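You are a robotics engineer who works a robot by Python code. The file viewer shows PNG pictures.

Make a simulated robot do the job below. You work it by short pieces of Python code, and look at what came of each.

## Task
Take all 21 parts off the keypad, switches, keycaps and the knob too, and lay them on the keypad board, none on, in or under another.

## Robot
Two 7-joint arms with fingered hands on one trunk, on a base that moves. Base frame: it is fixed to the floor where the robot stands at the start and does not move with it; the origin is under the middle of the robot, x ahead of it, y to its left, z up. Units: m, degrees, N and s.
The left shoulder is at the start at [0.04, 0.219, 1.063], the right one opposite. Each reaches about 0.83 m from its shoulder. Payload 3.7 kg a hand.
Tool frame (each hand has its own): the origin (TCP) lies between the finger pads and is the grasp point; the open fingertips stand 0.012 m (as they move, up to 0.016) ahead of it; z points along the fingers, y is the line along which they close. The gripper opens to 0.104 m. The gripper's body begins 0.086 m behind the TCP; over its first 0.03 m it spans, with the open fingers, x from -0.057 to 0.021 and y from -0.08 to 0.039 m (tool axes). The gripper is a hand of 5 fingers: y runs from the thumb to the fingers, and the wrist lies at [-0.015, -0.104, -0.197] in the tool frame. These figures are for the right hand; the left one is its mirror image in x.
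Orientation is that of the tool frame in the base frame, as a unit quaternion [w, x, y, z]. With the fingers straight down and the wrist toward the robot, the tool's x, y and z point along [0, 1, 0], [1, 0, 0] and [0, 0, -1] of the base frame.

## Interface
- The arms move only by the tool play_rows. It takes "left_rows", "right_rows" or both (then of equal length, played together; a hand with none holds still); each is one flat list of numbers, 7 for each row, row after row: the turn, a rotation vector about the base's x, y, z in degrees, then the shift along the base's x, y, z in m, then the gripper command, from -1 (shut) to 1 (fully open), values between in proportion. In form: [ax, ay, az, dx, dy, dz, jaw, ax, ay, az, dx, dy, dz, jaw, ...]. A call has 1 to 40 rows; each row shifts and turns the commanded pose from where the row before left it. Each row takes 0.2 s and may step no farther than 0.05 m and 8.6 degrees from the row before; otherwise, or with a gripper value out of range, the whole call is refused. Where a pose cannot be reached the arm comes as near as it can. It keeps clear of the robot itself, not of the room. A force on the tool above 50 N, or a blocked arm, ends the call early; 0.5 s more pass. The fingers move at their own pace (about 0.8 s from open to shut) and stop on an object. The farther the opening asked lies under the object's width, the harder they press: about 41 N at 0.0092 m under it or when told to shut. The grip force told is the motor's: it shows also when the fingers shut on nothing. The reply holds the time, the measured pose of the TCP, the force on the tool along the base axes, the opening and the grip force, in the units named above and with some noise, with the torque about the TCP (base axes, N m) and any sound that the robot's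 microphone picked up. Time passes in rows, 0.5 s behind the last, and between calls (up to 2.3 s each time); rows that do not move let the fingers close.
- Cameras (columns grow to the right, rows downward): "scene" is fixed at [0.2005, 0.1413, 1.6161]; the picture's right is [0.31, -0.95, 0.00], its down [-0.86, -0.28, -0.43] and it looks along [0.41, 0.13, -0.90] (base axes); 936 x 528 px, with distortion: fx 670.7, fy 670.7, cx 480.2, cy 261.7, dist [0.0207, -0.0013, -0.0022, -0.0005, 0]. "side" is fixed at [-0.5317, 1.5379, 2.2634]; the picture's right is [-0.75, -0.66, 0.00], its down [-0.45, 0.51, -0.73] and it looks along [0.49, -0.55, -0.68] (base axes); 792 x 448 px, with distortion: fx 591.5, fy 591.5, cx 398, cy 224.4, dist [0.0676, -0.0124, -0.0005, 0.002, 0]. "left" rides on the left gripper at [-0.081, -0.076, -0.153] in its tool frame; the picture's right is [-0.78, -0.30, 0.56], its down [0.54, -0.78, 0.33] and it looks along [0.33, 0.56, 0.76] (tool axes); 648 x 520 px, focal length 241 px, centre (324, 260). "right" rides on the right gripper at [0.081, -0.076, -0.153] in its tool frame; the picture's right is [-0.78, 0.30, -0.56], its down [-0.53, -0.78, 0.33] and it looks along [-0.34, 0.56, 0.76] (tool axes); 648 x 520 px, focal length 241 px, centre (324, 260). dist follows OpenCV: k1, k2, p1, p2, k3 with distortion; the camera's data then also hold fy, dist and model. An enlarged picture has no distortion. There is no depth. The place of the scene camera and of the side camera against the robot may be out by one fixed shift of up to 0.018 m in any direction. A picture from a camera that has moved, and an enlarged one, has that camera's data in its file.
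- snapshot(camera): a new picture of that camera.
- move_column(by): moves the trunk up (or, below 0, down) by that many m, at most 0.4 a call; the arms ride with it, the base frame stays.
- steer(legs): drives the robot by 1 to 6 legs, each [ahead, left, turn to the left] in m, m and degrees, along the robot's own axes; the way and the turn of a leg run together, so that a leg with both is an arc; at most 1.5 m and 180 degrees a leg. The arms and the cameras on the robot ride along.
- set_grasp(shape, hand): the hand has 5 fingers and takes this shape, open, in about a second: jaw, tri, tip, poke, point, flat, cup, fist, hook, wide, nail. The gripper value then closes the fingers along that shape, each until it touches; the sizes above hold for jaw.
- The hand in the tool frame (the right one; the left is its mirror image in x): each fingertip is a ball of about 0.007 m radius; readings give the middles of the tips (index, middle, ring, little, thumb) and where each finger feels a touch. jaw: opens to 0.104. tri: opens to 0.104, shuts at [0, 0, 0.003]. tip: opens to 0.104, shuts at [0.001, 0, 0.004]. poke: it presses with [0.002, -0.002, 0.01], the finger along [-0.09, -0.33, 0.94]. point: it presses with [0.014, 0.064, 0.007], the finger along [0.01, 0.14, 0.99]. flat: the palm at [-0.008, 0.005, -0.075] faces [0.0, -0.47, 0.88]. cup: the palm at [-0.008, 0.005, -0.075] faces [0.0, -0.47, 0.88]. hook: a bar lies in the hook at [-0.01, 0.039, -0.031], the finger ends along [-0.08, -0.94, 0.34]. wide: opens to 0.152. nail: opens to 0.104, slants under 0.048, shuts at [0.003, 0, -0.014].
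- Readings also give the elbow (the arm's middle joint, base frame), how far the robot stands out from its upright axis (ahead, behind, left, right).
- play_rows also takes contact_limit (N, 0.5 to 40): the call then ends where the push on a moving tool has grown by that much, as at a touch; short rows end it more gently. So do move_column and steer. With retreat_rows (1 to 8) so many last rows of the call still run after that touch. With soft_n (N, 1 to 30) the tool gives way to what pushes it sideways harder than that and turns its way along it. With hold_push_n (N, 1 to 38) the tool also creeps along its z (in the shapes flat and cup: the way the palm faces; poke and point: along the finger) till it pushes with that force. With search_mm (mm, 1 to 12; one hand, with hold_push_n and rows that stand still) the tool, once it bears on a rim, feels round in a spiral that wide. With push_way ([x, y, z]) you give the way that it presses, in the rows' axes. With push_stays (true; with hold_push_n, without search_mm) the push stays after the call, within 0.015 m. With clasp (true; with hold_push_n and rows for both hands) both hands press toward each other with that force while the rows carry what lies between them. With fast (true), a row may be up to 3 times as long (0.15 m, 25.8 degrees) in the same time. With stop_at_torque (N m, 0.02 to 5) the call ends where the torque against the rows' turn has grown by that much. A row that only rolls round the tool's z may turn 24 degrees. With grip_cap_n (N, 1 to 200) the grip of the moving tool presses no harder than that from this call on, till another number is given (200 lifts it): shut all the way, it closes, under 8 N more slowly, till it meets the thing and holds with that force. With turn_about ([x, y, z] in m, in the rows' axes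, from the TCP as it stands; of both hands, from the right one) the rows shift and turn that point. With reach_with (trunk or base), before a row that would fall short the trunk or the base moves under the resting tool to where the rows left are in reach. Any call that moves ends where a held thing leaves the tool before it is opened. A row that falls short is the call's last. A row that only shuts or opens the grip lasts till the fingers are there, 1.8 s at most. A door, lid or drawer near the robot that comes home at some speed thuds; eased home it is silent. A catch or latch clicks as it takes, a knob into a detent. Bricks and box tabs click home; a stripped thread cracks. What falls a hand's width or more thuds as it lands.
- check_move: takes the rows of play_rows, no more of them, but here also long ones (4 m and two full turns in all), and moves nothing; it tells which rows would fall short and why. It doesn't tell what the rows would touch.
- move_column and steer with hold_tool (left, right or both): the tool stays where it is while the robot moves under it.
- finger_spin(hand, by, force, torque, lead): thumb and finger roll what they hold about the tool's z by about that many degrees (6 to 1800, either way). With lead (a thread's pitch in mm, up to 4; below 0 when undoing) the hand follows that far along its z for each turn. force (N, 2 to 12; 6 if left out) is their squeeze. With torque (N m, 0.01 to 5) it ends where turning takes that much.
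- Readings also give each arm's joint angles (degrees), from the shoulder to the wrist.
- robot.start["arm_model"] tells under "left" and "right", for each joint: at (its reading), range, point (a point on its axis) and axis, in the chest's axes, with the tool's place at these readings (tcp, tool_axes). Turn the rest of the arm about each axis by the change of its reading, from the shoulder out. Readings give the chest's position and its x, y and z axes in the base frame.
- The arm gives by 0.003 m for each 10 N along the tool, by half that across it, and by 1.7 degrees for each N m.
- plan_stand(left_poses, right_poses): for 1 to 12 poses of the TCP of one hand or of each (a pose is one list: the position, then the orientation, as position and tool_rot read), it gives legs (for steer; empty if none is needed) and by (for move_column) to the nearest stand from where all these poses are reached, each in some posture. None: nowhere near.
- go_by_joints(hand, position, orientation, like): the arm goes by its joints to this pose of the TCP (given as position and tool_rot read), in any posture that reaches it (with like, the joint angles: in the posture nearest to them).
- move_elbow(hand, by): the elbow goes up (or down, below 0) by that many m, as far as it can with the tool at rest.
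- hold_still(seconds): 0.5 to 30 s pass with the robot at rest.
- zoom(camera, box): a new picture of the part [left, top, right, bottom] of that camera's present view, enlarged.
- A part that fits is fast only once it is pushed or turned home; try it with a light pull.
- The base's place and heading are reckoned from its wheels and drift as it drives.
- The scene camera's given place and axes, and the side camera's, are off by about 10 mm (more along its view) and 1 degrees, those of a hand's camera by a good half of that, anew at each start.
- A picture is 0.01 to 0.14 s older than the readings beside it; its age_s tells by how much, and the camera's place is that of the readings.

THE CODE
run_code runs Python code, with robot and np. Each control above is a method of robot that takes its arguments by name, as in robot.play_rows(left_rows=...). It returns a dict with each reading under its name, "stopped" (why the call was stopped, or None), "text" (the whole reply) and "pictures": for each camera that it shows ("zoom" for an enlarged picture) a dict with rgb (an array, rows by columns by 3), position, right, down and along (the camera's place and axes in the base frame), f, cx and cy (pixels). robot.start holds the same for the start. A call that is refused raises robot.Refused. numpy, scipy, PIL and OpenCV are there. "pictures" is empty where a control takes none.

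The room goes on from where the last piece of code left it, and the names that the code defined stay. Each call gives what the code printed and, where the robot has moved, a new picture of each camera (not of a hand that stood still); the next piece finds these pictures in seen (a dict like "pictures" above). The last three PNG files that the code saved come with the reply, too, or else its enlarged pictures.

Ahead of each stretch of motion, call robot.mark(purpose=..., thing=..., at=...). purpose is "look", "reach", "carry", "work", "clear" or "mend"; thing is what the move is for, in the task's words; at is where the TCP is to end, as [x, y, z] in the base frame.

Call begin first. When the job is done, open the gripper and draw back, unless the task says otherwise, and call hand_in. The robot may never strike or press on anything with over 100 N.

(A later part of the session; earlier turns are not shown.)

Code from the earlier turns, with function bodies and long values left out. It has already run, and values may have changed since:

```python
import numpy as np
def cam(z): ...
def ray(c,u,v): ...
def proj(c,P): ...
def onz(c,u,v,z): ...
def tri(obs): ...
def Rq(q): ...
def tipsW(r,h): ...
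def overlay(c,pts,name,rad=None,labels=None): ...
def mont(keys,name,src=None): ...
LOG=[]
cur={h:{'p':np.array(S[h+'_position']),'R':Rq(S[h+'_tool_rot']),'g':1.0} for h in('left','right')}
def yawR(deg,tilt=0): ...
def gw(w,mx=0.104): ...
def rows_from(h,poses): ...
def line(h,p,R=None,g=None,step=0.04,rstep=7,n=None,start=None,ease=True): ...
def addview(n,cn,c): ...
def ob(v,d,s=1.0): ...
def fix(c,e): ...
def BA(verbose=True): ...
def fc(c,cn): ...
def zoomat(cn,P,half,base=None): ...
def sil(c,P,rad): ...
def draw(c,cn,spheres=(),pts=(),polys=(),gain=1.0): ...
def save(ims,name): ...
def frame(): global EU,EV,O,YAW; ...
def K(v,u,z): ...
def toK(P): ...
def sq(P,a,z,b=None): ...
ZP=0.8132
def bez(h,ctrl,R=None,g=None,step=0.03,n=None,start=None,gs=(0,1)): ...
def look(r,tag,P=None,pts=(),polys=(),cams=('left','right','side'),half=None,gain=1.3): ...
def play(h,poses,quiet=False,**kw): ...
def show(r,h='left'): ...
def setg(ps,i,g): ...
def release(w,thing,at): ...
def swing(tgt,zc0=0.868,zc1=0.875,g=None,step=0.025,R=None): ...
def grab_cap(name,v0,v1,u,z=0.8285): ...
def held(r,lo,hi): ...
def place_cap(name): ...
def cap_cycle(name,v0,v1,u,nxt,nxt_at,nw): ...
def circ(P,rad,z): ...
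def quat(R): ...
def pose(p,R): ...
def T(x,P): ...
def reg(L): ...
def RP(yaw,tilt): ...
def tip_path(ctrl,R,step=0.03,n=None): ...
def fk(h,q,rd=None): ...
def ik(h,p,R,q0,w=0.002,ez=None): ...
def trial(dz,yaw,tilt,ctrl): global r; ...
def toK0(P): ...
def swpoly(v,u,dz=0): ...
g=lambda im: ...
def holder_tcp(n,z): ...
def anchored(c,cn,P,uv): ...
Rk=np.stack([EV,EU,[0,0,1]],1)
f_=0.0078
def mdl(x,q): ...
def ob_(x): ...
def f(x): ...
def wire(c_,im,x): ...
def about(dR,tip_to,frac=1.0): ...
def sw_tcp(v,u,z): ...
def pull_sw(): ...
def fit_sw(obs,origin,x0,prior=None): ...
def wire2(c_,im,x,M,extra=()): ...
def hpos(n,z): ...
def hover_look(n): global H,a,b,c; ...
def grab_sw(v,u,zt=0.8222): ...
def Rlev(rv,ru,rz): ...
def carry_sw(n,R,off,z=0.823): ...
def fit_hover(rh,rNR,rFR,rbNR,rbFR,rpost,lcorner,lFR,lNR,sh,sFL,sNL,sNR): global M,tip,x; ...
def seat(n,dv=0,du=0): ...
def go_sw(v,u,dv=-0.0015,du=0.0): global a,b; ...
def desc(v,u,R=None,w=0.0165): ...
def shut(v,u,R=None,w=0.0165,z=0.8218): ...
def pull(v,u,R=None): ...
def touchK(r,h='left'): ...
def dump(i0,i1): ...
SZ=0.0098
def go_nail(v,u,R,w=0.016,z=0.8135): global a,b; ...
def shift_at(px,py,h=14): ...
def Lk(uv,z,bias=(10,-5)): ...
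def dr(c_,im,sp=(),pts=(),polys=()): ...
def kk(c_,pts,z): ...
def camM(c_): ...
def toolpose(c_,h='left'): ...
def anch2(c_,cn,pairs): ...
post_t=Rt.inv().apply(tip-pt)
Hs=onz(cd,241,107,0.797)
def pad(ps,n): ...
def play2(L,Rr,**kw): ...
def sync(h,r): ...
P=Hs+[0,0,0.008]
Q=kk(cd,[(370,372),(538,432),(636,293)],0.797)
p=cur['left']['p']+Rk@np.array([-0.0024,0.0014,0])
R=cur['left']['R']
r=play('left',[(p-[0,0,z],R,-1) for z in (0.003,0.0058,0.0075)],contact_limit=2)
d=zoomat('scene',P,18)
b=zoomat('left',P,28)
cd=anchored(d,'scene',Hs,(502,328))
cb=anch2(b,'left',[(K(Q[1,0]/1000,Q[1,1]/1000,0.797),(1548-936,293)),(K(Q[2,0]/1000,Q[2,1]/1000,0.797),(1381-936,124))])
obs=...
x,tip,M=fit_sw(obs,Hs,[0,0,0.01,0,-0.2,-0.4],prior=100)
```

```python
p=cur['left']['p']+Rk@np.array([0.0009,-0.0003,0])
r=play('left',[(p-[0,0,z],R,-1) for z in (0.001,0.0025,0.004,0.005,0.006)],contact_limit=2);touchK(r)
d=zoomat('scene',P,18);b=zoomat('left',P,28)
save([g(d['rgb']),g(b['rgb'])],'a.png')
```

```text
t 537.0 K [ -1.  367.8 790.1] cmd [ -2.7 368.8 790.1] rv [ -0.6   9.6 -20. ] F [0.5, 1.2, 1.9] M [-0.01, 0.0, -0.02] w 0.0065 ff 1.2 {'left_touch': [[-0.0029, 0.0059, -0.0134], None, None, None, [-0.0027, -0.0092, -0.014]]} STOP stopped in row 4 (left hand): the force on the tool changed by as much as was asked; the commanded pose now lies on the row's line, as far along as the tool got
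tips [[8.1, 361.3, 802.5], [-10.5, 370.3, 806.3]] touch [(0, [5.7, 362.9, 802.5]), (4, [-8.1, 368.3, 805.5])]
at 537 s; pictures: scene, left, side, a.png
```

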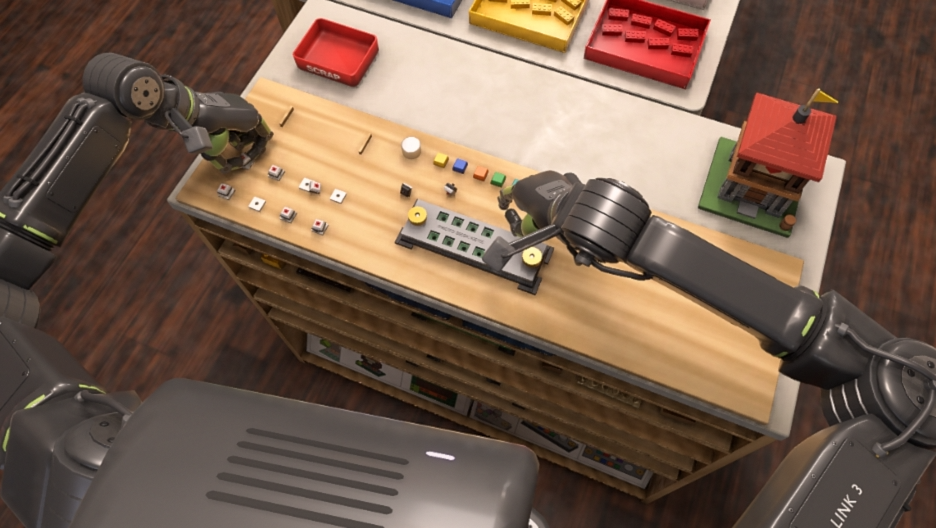

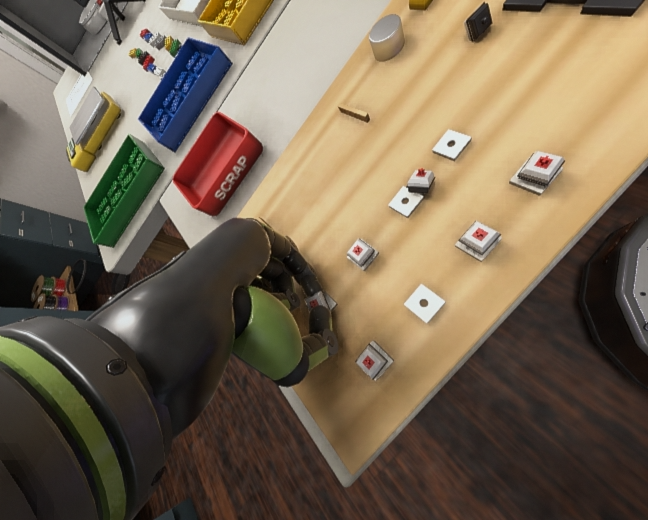

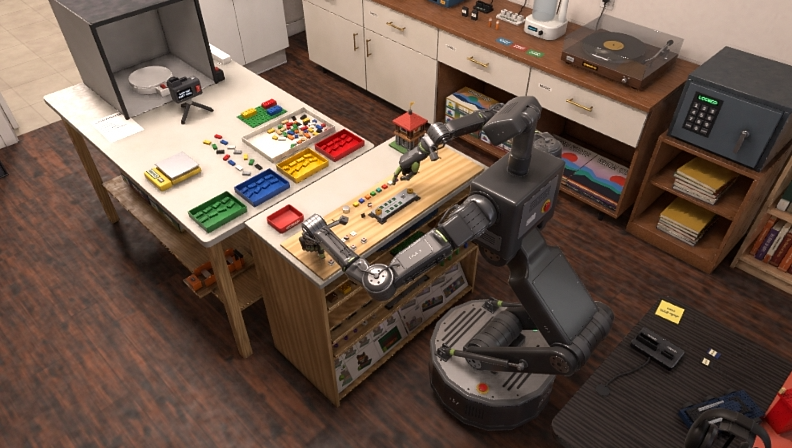

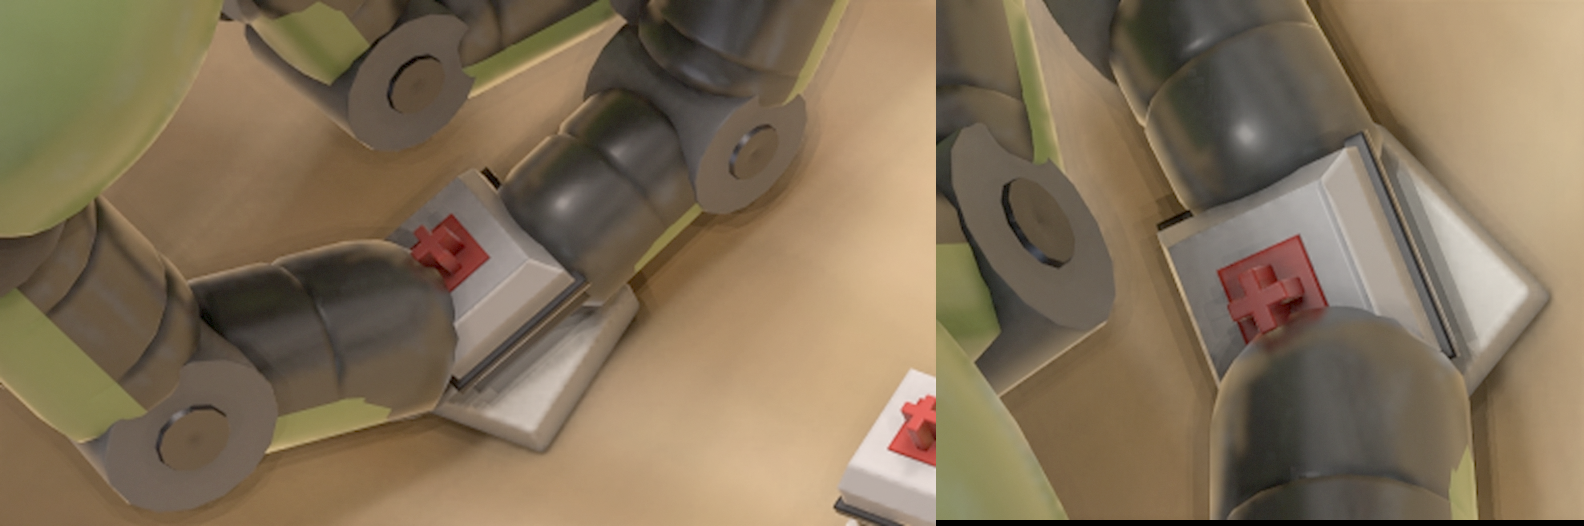

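```python
cd=anchored(d,'scene',Hs,(502,328))
cb=anch2(b,'left',[(K(Q[1,0]/1000,Q[1,1]/1000,0.797),(1544-936,298)),(K(Q[2,0]/1000,Q[2,1]/1000,0.797),(1376-936,128))])
obs=[(cd,(-f_,-f_,0),(459,390),3),(cd,(f_,-f_,0),(591,283),3),(cd,(f_,f_,0),(486,169),4),(cd,(0,0,SZ),(431,248),3),
(cb,(f_,-f_,0),(1368-936,132),3),(cb,(-f_,-f_,0),(1459-936,356),3),(cb,(f_,f_,0),(1157-936,228),4),(cb,(0,0,SZ),(1257-936,301),3)]
x,tip,M=fit_sw(obs,Hs,[0,0,0.01,0,-0.2,-0.4],prior=100)
for c_ in (cd,cb):
    for z in (0.799,0.797,0.795):
        print(np.round((toK(onz(c_,*proj(c_,tip),z))-toK(Hs))*1000,1),end=' ')
    print()
print((toK(np.array(r['left_position'])+Rq(r['left_tool_rot']).apply(post_t))-toK(Hs))*1000)
c=zoomat('side',P,10);save([g(c['rgb'])],'b.png')
save([wire2(cd,d['rgb'],x,M),wire2(cb,b['rgb'],x,M)],'a.png')
```

```text
[3.4 0.4 1. ] [-1.   0.3  0.9 -0.4  1.7  0.2  0.5]
centre [-0.5098 -1.0675 10.0852] rot [  5.4613 -13.0597 -25.3389] post [ 1.33   -0.7444  2.6152] res [ 0.6 -1.5 -0.  -2.5  0.7 -1.9  0.6 -4.7  0.3  0.1  1.7  2.1  0.3  0.4  0.5  0.4]
[ 1.6 -0.3  2. ] [2.6 1.  0. ] [ 3.6  2.3 -2. ] 
[ 1.6 -0.6  2. ] [2.6 0.1 0. ] [ 3.5  0.7 -2. ] 
[ 0.185   0.0922 -3.2794]
at 537 s; pictures: b.png, a.png
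```

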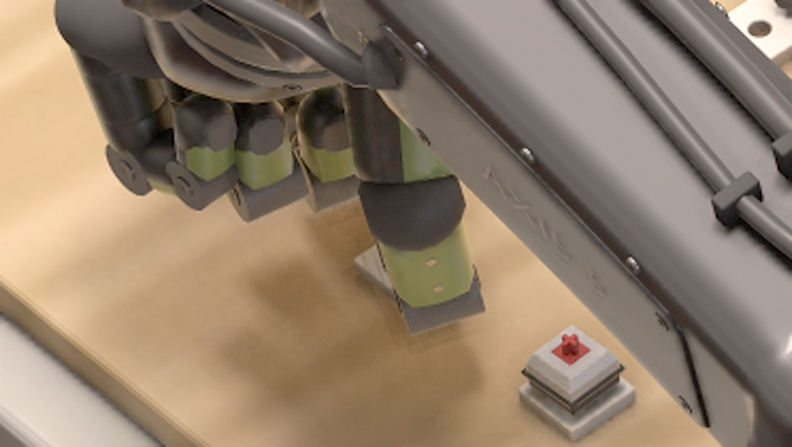

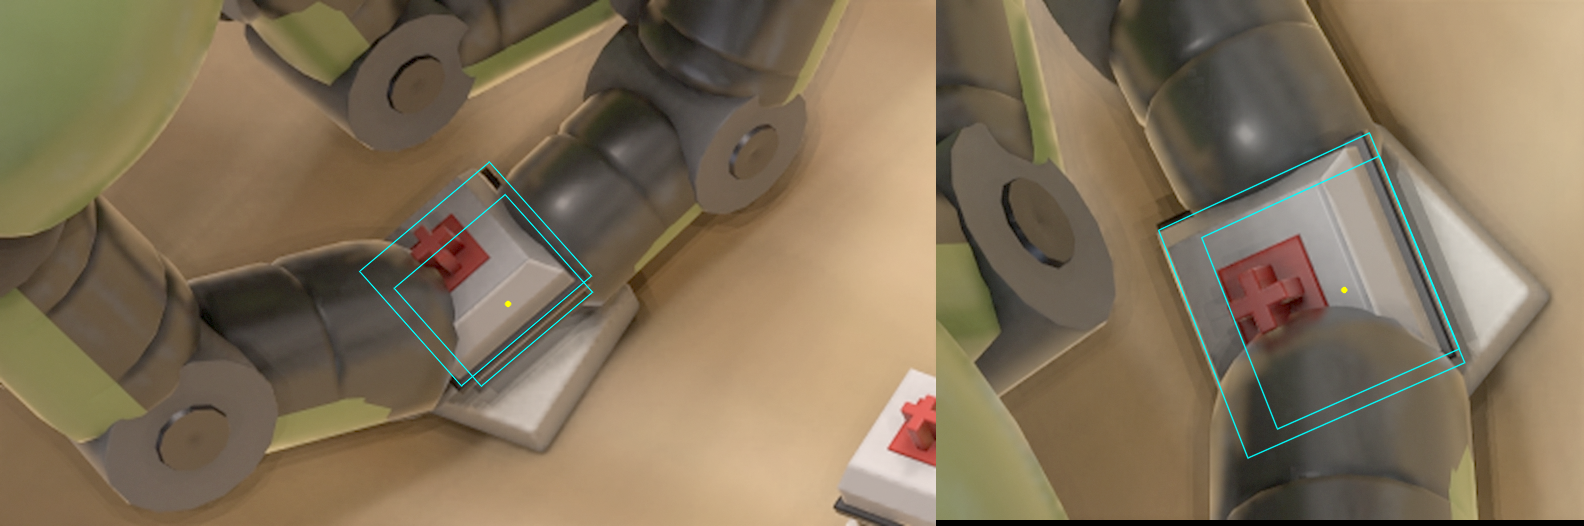

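```python
p=cur['left']['p'];dv=Rk@np.array([-0.0024,-0.0003,0])
r=play('left',[(p+dv*0.6+[0,0,0.0008],R,-1),(p+dv+[0,0,0.0004],R,-1),(p+dv-[0,0,0.001],R,-1),(p+dv-[0,0,0.002],R,-1)],contact_limit=2.5);touchK(r)
d=zoomat('scene',P,18);b=zoomat('left',P,28)
save([g(d['rgb']),g(b['rgb'])],'a.png')
```

```text
t 538.7 K [ -4.2 366.9 790. ] cmd [ -5.1 368.5 790. ] rv [ -0.6   9.6 -20. ] F [0.7, -1.6, 1.6] M [0.0, -0.03, 0.01] w 0.0066 ff 1.3 {'left_touch': [[-0.0042, 0.0086, -0.0103], None, None, None, [-0.003, -0.0084, -0.0147]]} STOP stopped in row 4 (left hand): the force on the tool changed by as much as was asked; the commanded pose now lies on the row's line, as far along as the tool got
tips [[4.9, 360.5, 802.4], [-13.7, 369.5, 806.2]] touch [(0, [4.0, 360.0, 799.0]), (4, [-10.6, 366.9, 806.0])]
at 539 s; pictures: scene, side, a.png
```

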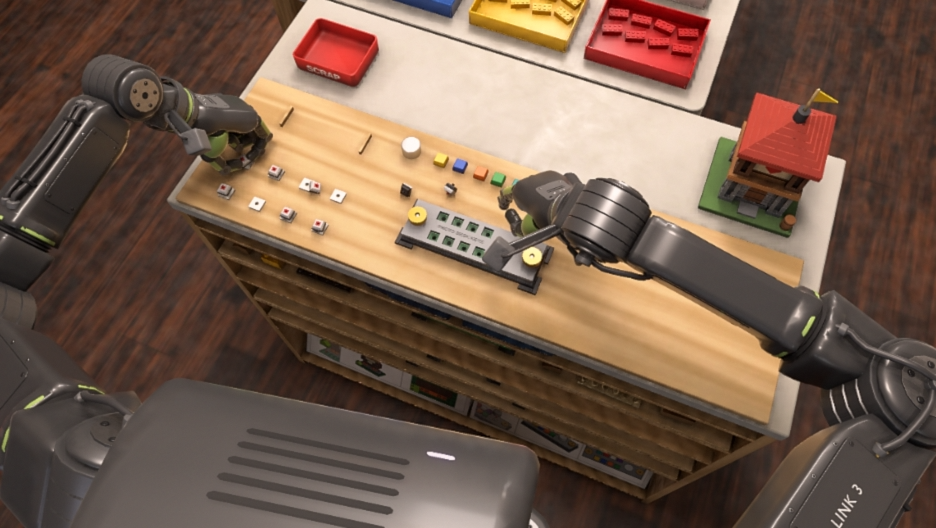

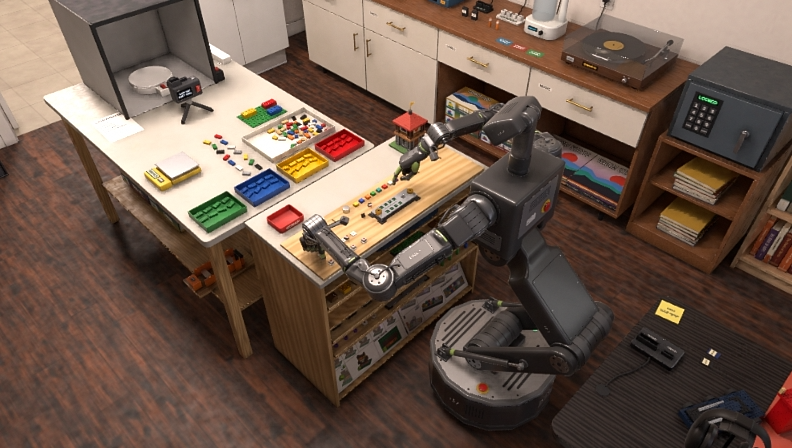

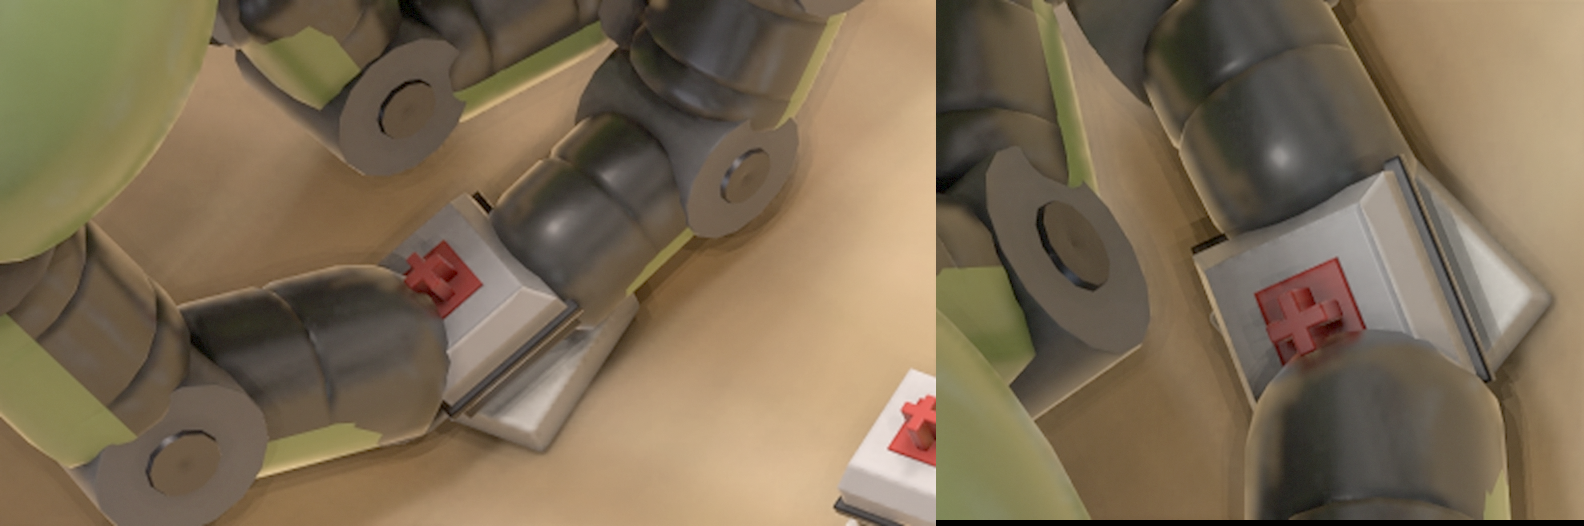

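```python
robot.mark(purpose='clear',thing='switch',at=list(cur['left']['p']))
p=cur['left']['p']
r=play('left',[(p,R,gw(0.012)),(p+[0,0,0.0005],R,gw(0.023)),(p+[0,0,0.001],R,gw(0.026))]);touchK(r)
d=zoomat('scene',P,22);b=zoomat('left',P,32)
save([g(d['rgb']),g(b['rgb'])],'a.png')
```

```text
t 540.1 K [ -4.3 367.3 790. ] cmd [ -5.1 368.5 791. ] rv [ -0.6   9.6 -20. ] F [1.4, 0.2, -0.6] M [0.0, -0.02, -0.01] w 0.0269 ff 0.1 {} 
tips [[17.8, 357.6, 800.0], [-21.9, 372.8, 808.0]] touch []
at 540 s; pictures: scene, left, side, a.png
```

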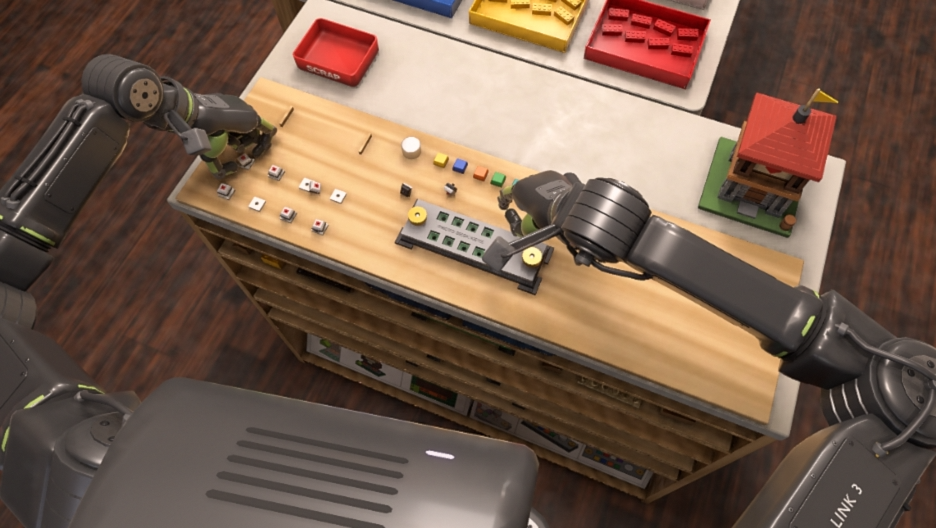

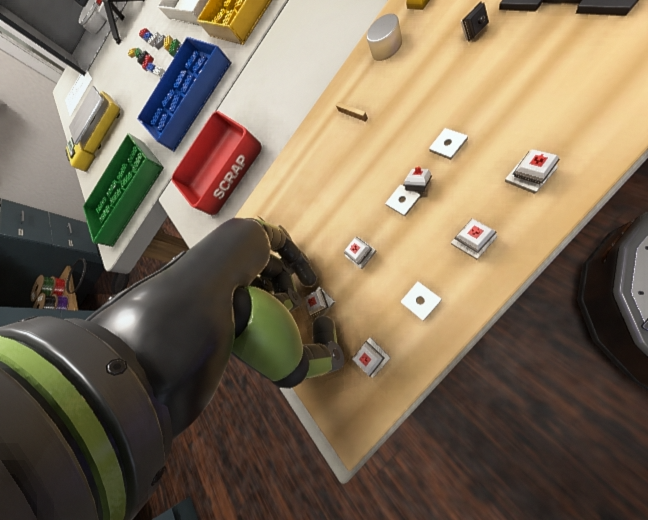

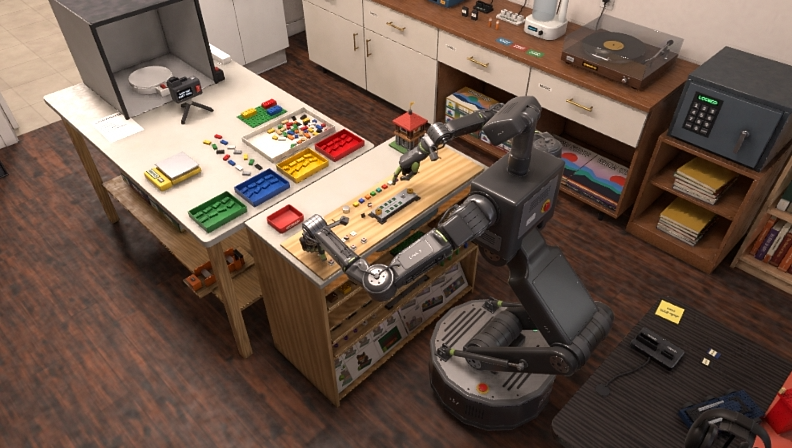

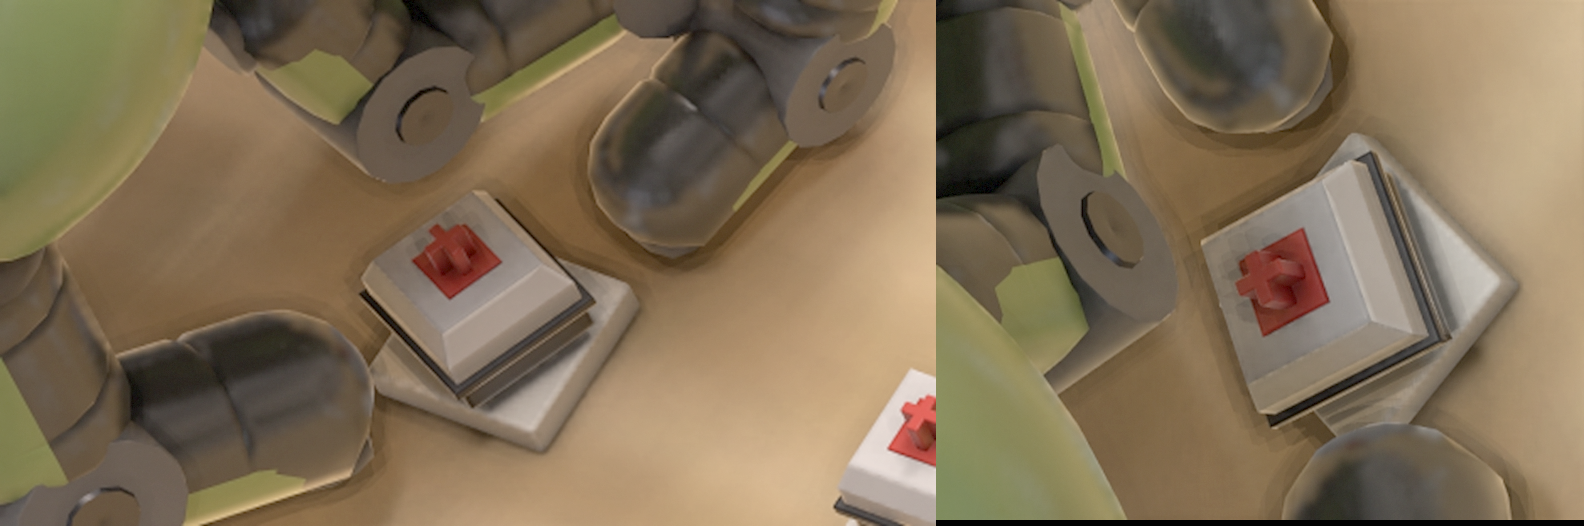

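```python
d1=zoomat('scene',K(0,0.09,0.82),30);d2=zoomat('scene',K(0,-0.076,0.82),30)
save([g(d1['rgb']),g(d2['rgb'])],'a.png')
a1=zoomat('right',K(0,0.09,0.82),30);a2=zoomat('right',K(0,-0.07,0.82),50)
save([g(a1['rgb']),g(a2['rgb'])],'b.png')
c1=zoomat('side',K(0,0.01,0.81),36)
save([g(c1['rgb'])],'c.png')
```

```text
at 540 s; pictures: a.png, b.png, c.png
```

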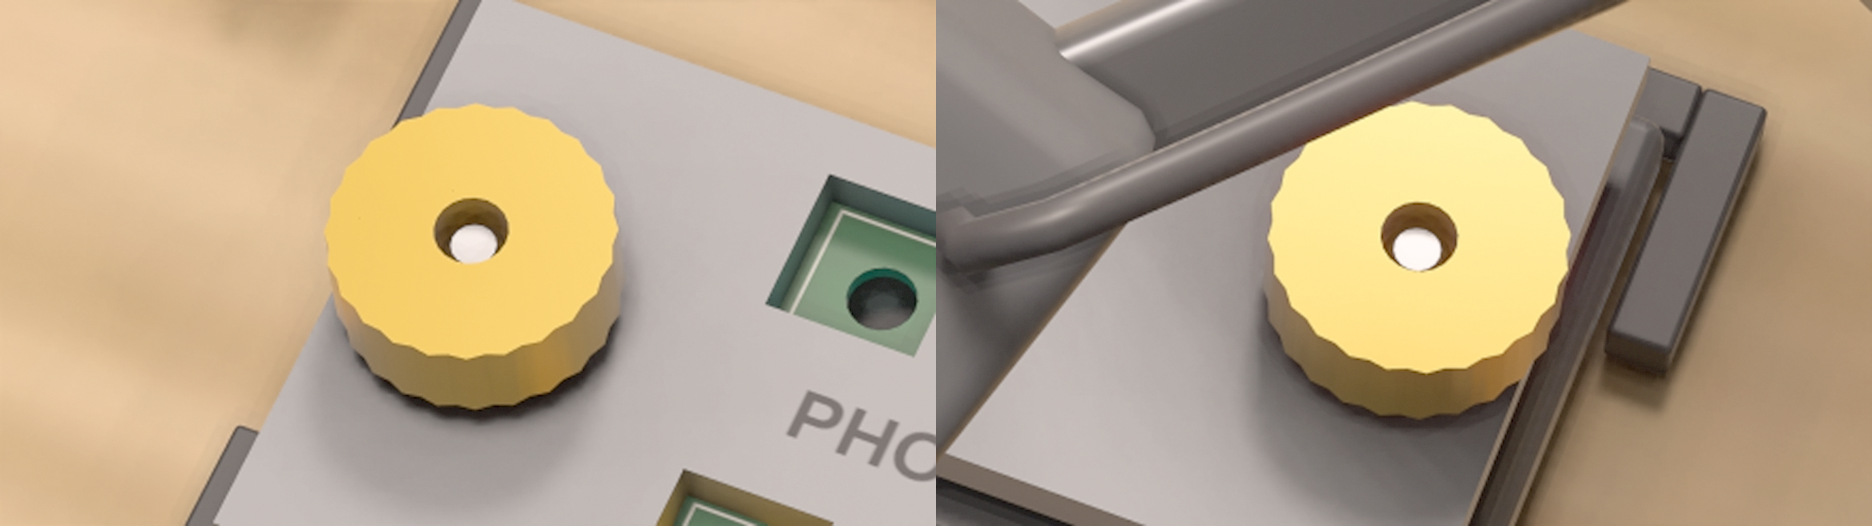

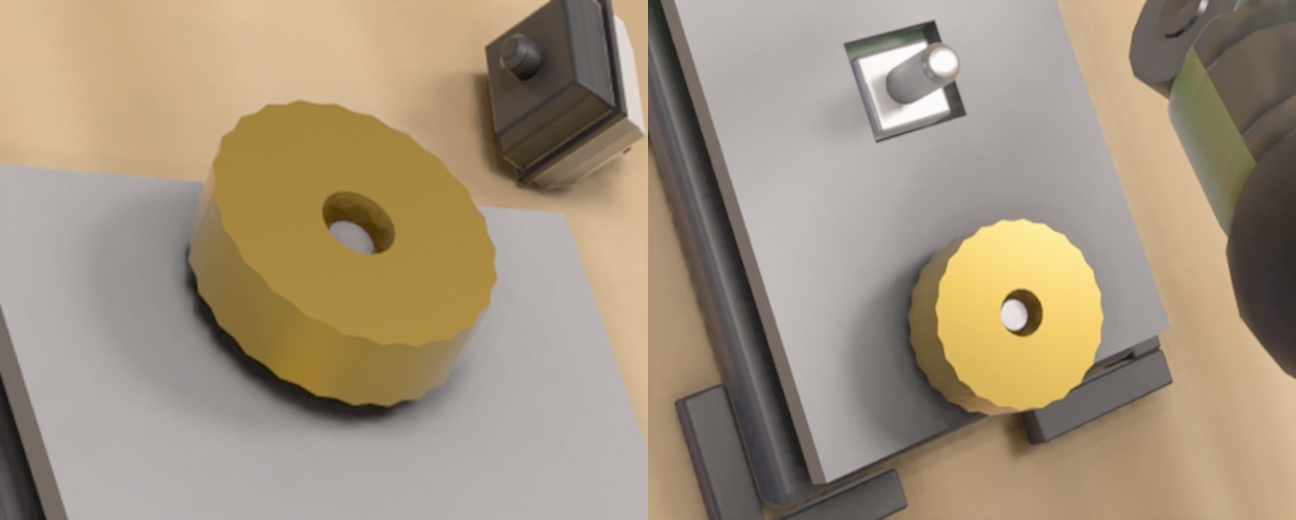

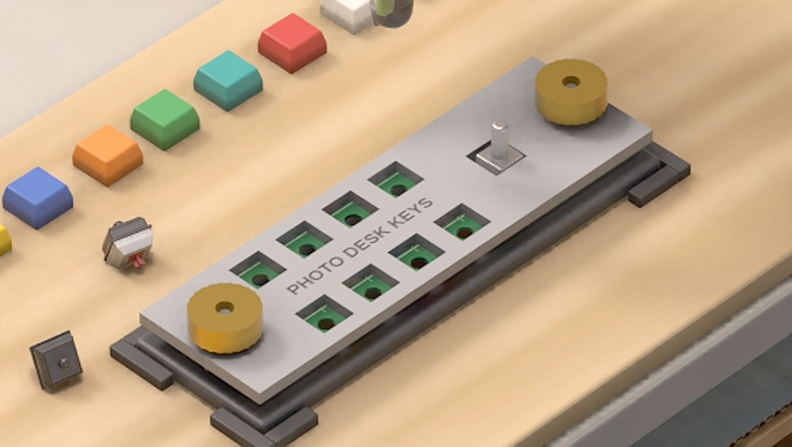

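```python
cs1=fc(d1,'scene');cs2=fc(d2,'scene');cr1=fc(a1,'right');cr2=fc(a2,'right');csi=fc(c1,'side')
for nm,obs in [('L',[(cs1,(471,231)),(cr1,(358,222)),(csi,(225,307))]),('R',[(cs2,(1419-936,236)),(cr2,(1021-648,312)),(csi,(571,81))])]:
    Pq,e=tri(obs);print(nm,np.round(toK(Pq)*1000,1),np.round(np.array(e)*1000,1))
    for c_,uv in obs: print('   ',np.round(toK(onz(c_,*uv,0.8245))*1000,1))
print('dia',np.linalg.norm(onz(cs1,325,231,0.8245)-onz(cs1,618,231,0.8245)))
print('shaft',[np.round(toK(onz(c_,*uv,0.829))*1000,1) for c_,uv in [(cr2,(941-648,62)),(csi,(500,124))]])
print('plate corners');kk(csi,[(139,317),(260,393),(653,130),(531,56)],ZP)
kk(cr2,[(826-648,480),(1170-648,328)],ZP)
print('loose switches');kk(csi,[(128,243),(56,362)],0.801)
help(robot.finger_spin)
```

```text
L [  0.9  90.  826. ] [0.3 0.1 0.2]
    [  1.3  90.4 824.5]
    [  1.8  91.2 824.5]
    [  2.3  88.8 824.5]
R [  1.2 -76.8 825.6] [0.8 1.  0.5]
    [  1.4 -75.9 824.5]
    [  1.8 -77.8 824.5]
    [  2.5 -77.4 824.5]
dia 0.02553318642506908
shaft [array([ -0.1, -41.6, 829. ]), array([ -0. , -39.7, 829. ])]
plate corners
[[28.8, 104.2], [-27.8, 101.8], [-27.0, -88.1], [31.7, -87.3]] mean [  1.4   7.7 813.2]
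[[-27.2, -89.3], [31.4, -89.2]] mean [  2.1 -89.3 813.2]
loose switches
[[70.0, 71.7], [42.4, 130.4]] mean [ 56.2 101.  801. ]
Help on function call in module __main__:

call(**given)
at 540 s; pictures: none, as the robot has not moved
```

```python
NL=K(0.001,0.090,0.8255);NR=K(0.0012,-0.0763,0.8255)
RL=Rlev(0,0,-20);RR=Rlev(0,0,45)
robot.mark(purpose='reach',thing='right thumb nut',at=list(NR))
r=robot.set_grasp(shape='tip',hand='right');LOG.append(r);cur['right']['g']=1.0;show(r,'right')
p=cur['left']['p'];G=cur['left']['g']
L=[(p+[0,0,0.008],R,G),(p+[0,0,0.020],R,G)]
tgl=NL+[0,0,0.034]
L+=bez('left',[[p[0],p[1],0.87],[tgl[0],tgl[1]+0.06,0.88],tgl],R=RL,step=0.036,start=L[-1])
tgr=NR-RR.apply([0.001,0,0])
Rr=line('right',tgr+[0,0,0.018],R=RR,g=gw(0.037),n=len(L))
Rr=[(q,Q_,gw(0.037) if i>=2 else 1.0) for i,(q,Q_,g_) in enumerate(Rr)]
r=play2(L,Rr);touchK(r,'right')
a=zoomat('right',NR,44);b=zoomat('left',NR,30);d=zoomat('scene',NR,34)
save([g(a['rgb']),g(b['rgb'])],'a.png');save([g(d['rgb'])],'b.png')
```

```text
t 541.0 K [  2.  -76.2 871.6] cmd [  2.2 -76.  871.7] rv [-0.8  2.  44.7] F [0.0, 0.1, -0.2] M [0.02, -0.02, 0.01] w 0.0908 ff 0.0 {} 
t 544.9 K [  1.6  88.6 859.4] cmd [  1.   90.  859.5] rv [ -0.3  -0.2 -20.2] F [-0.3, -0.2, -0.1] M [0.02, -0.01, 0.03] w 0.0262 ff 0.1 {} 
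t 544.9 K [  0.5 -77.2 844.5] cmd [  1.9 -77.  843.5] rv [ 0.1  0.4 44.7] F [0.2, 0.5, 0.0] M [0.0, 0.0, 0.01] w 0.0375 ff 0.2 {} 
tips [[19.0, -58.4, 840.9], [-17.9, -95.5, 841.6]] touch []
at 545 s; pictures: scene, right, left, side, a.png, b.png
```

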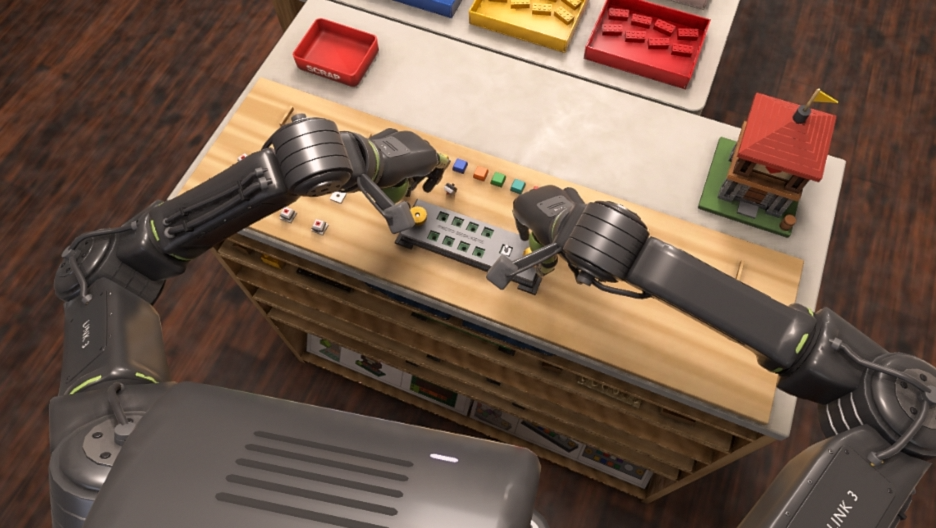

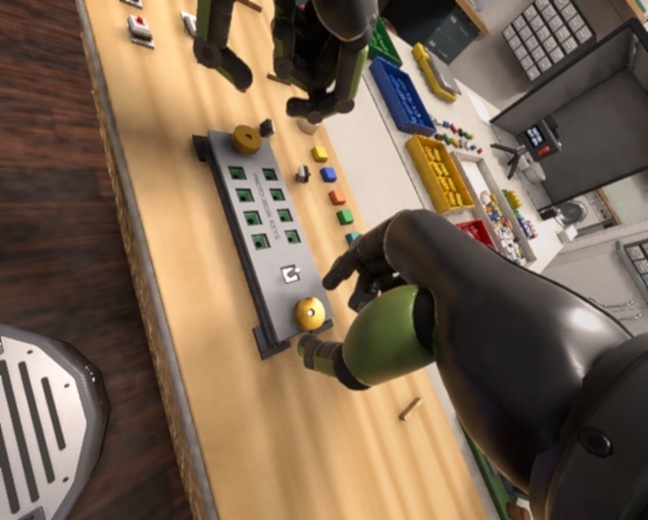

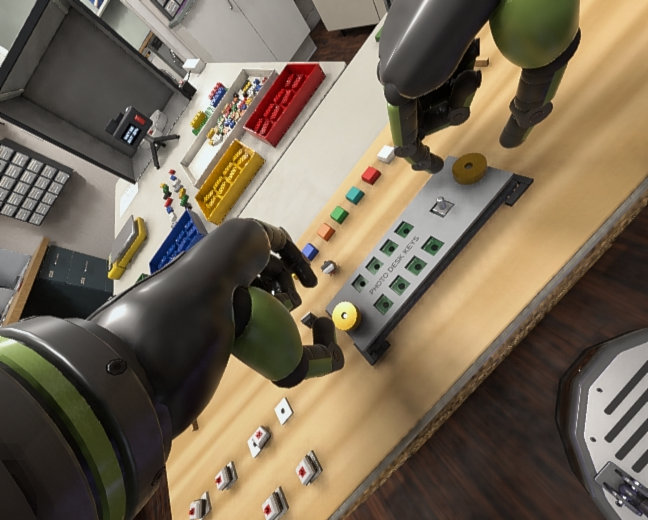

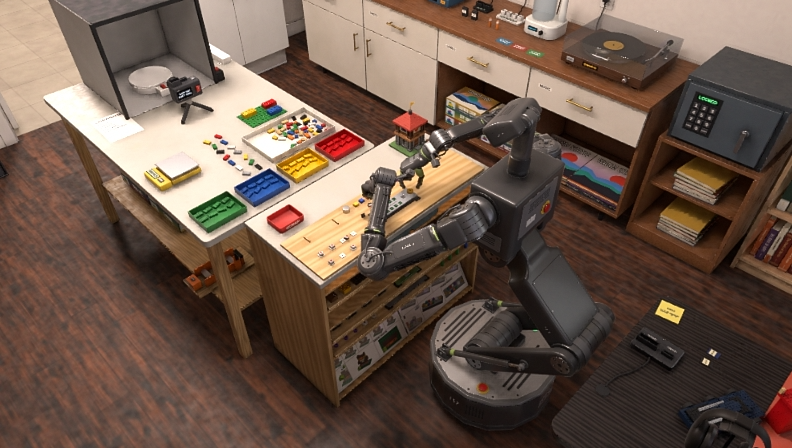

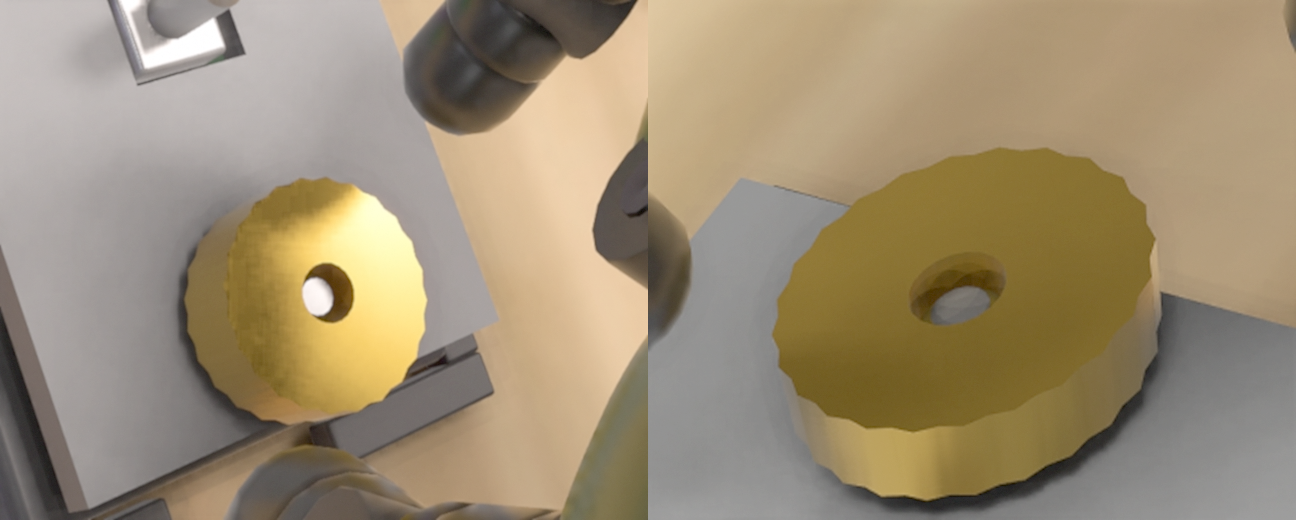

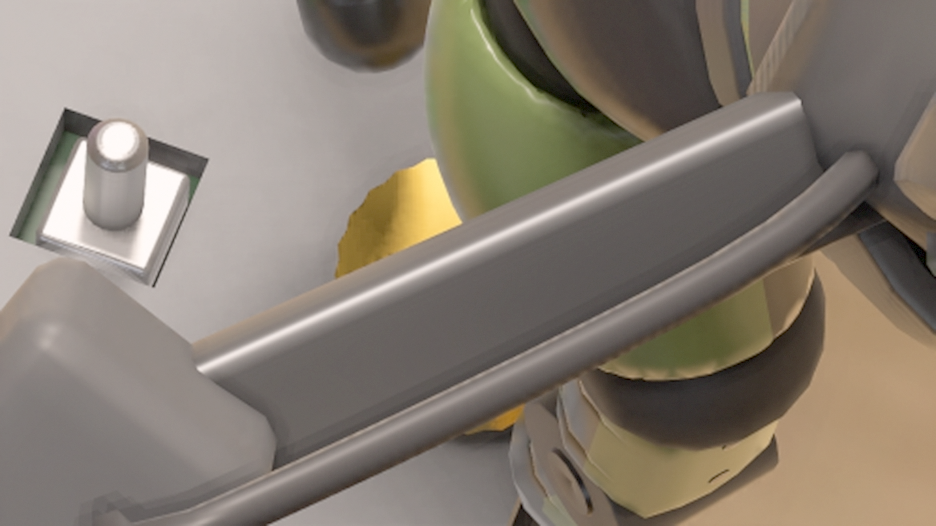

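```python
t=tipsW(r,'right');sp=[(t[0],0.0072),(t[4],0.0082)]
ca=fc(a,'right');cb=fc(b,'left')
print(np.round(toK(onz(ca,328,293,0.8256))*1000,1),np.round(toK(onz(cb,309,289,0.8256))*1000,1))
pt,Rt=toolpose(a,'right');print(np.round(toK(pt)*1000,1))
a3=zoomat('right',NR+[0,0,0.008],64)
save([dr(fc(a3,'right'),a3['rgb'],sp,pts=[NR])],'a.png')
print(np.round(np.array(r['right_fingertips'])*1000,1),r['right_joint angles'],r['right joints allow a turn about the tool\'s z of'] if 'right joints allow a turn about the tool\'s z of' in r else '')
```

```text
[ -0.  -78.8 825.6] [  1.2 -73.9 825.6]
[ -0.3 -78.1 844. ]
[[  0.3  26.4   3.4]
 [ -8.1  -4.4 -47.4]
 [-24.8  -6.6 -54.6]
 [-35.8  -7.7 -61.6]
 [ -0.1 -25.9   3.1]] [78.7, 31.3, -80.6, 112.5, -121.4, 68.4, -137.8] [340.0, -20.0]
at 545 s; pictures: a.png
```

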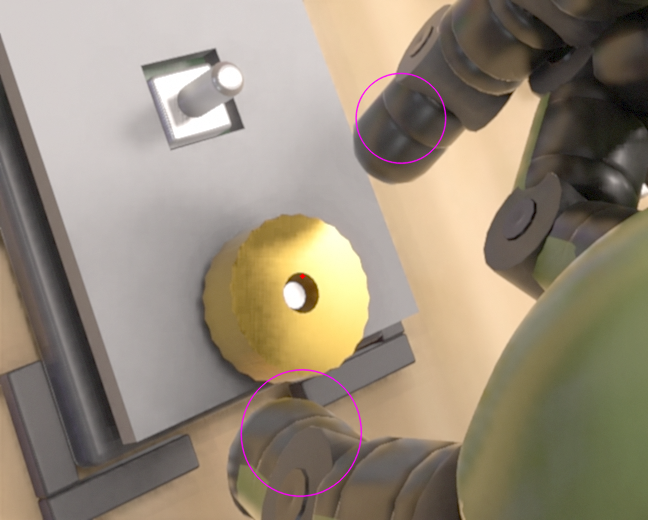

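```python
ca=anchored(a3,'right',t[0],(396,141))
print(np.round(toK(onz(ca,301,292,0.8256))*1000,1),np.round((toK(t[0])+toK(t[4]))*500,1))
save([dr(ca,a3['rgb'],sp,pts=[NR])],'a.png')
b3=zoomat('left',NR+[0,0,0.01],66)
cb=anchored(b3,'left',NR,proj(fc(b3,'left'),onz(fc(b,'left'),309,289,0.8256)))
save([dr(ca,a3['rgb'],sp,pts=[NR]),dr(cb,b3['rgb'],sp,pts=[NR])],'a.png')
```

```text
[  2.2 -75.4 825.6] [  0.5 -76.9 841.2]
at 545 s; pictures: a.png
```

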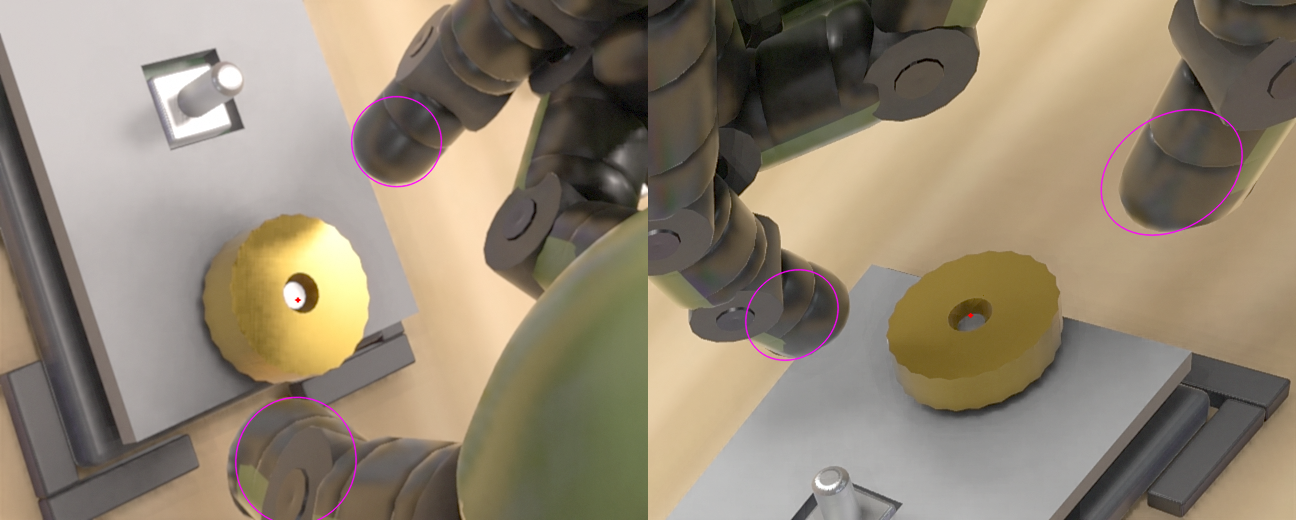

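```python
tl=tipsW(r,'left');spl=[(tl[0],0.0072),(tl[4],0.0082)]
b=zoomat('left',NL+[0,0,0.02],66);a=zoomat('right',NL+[0,0,0.025],70)
ca=anchored(a,'right',NL,proj(fc(a,'right'),NL))
save([dr(fc(a,'right'),a['rgb'],spl,pts=[NL]),dr(fc(b,'left'),b['rgb'],spl,pts=[NL])],'a.png')
```

```text
at 545 s; pictures: a.png
```

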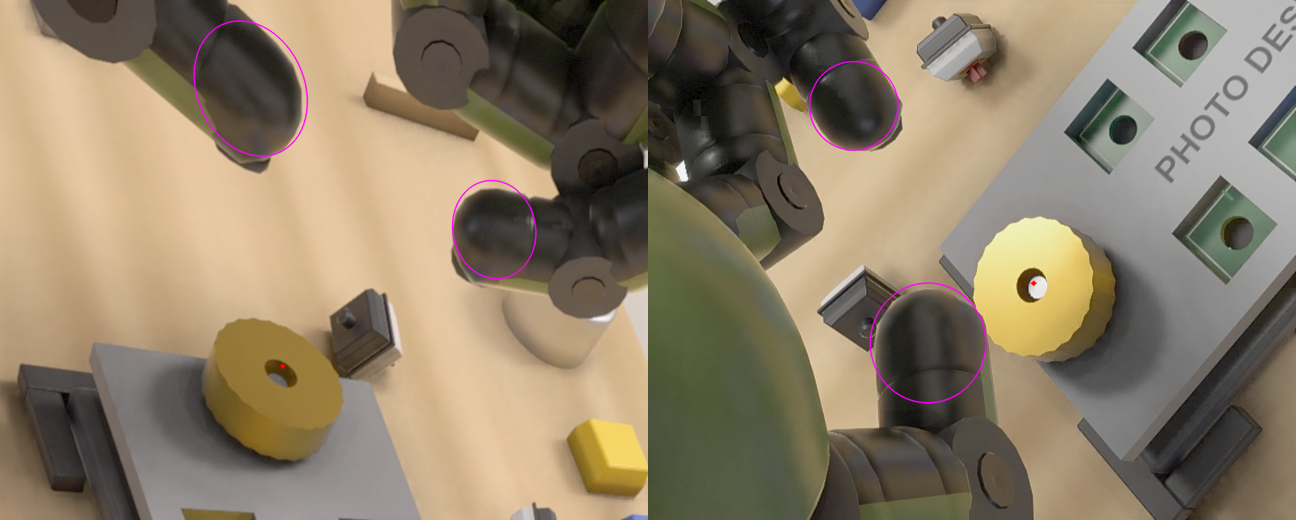

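```python
robot.mark(purpose='reach',thing='thumb nuts',at=list(NL))
r=robot.set_grasp(shape='tip',hand='left');LOG.append(r);cur['left']['g']=1.0
G=gw(0.037)
tl_=K(0.0008,0.0906,0.826);tr_=K(0.0028,-0.0760,0.826)
L=[(tl_+[0,0,z],RL,G) for z in (0.029,0.023,0.017,0.011,0.006,0.002,0)]
Rr=[(tr_+[0,0,z],RR,G) for z in (0.016,0.0135,0.0105,0.007,0.004,0.0015,0)]
r=play2(L,Rr);touchK(r,'left');touchK(r,'right')
a=zoomat('right',NL,50);b=zoomat('left',NR,44)
save([g(a['rgb']),g(b['rgb'])],'a.png')
a=zoomat('right',NR,50);b=zoomat('left',NL,50)
save([g(a['rgb']),g(b['rgb'])],'b.png')
```

```text
t 548.1 K [  1.   89.1 826. ] cmd [  0.8  90.6 826. ] rv [ -0.3  -0.2 -20.2] F [-0.1, 0.2, 0.7] M [0.03, -0.02, -0.02] w 0.0386 ff 0.1 {} 
t 548.1 K [  1.6 -75.1 825.9] cmd [  2.8 -76.  826. ] rv [ 0.1  0.4 44.7] F [1.0, -0.1, -1.0] M [0.03, -0.02, -0.03] w 0.0375 ff 0.1 {} 
tips [[23.7, 81.2, 822.0], [-25.7, 98.7, 822.8]] touch []
tips [[20.1, -56.3, 822.3], [-16.7, -93.4, 823.0]] touch []
at 548 s; pictures: scene, right, left, side, a.png, b.png
```

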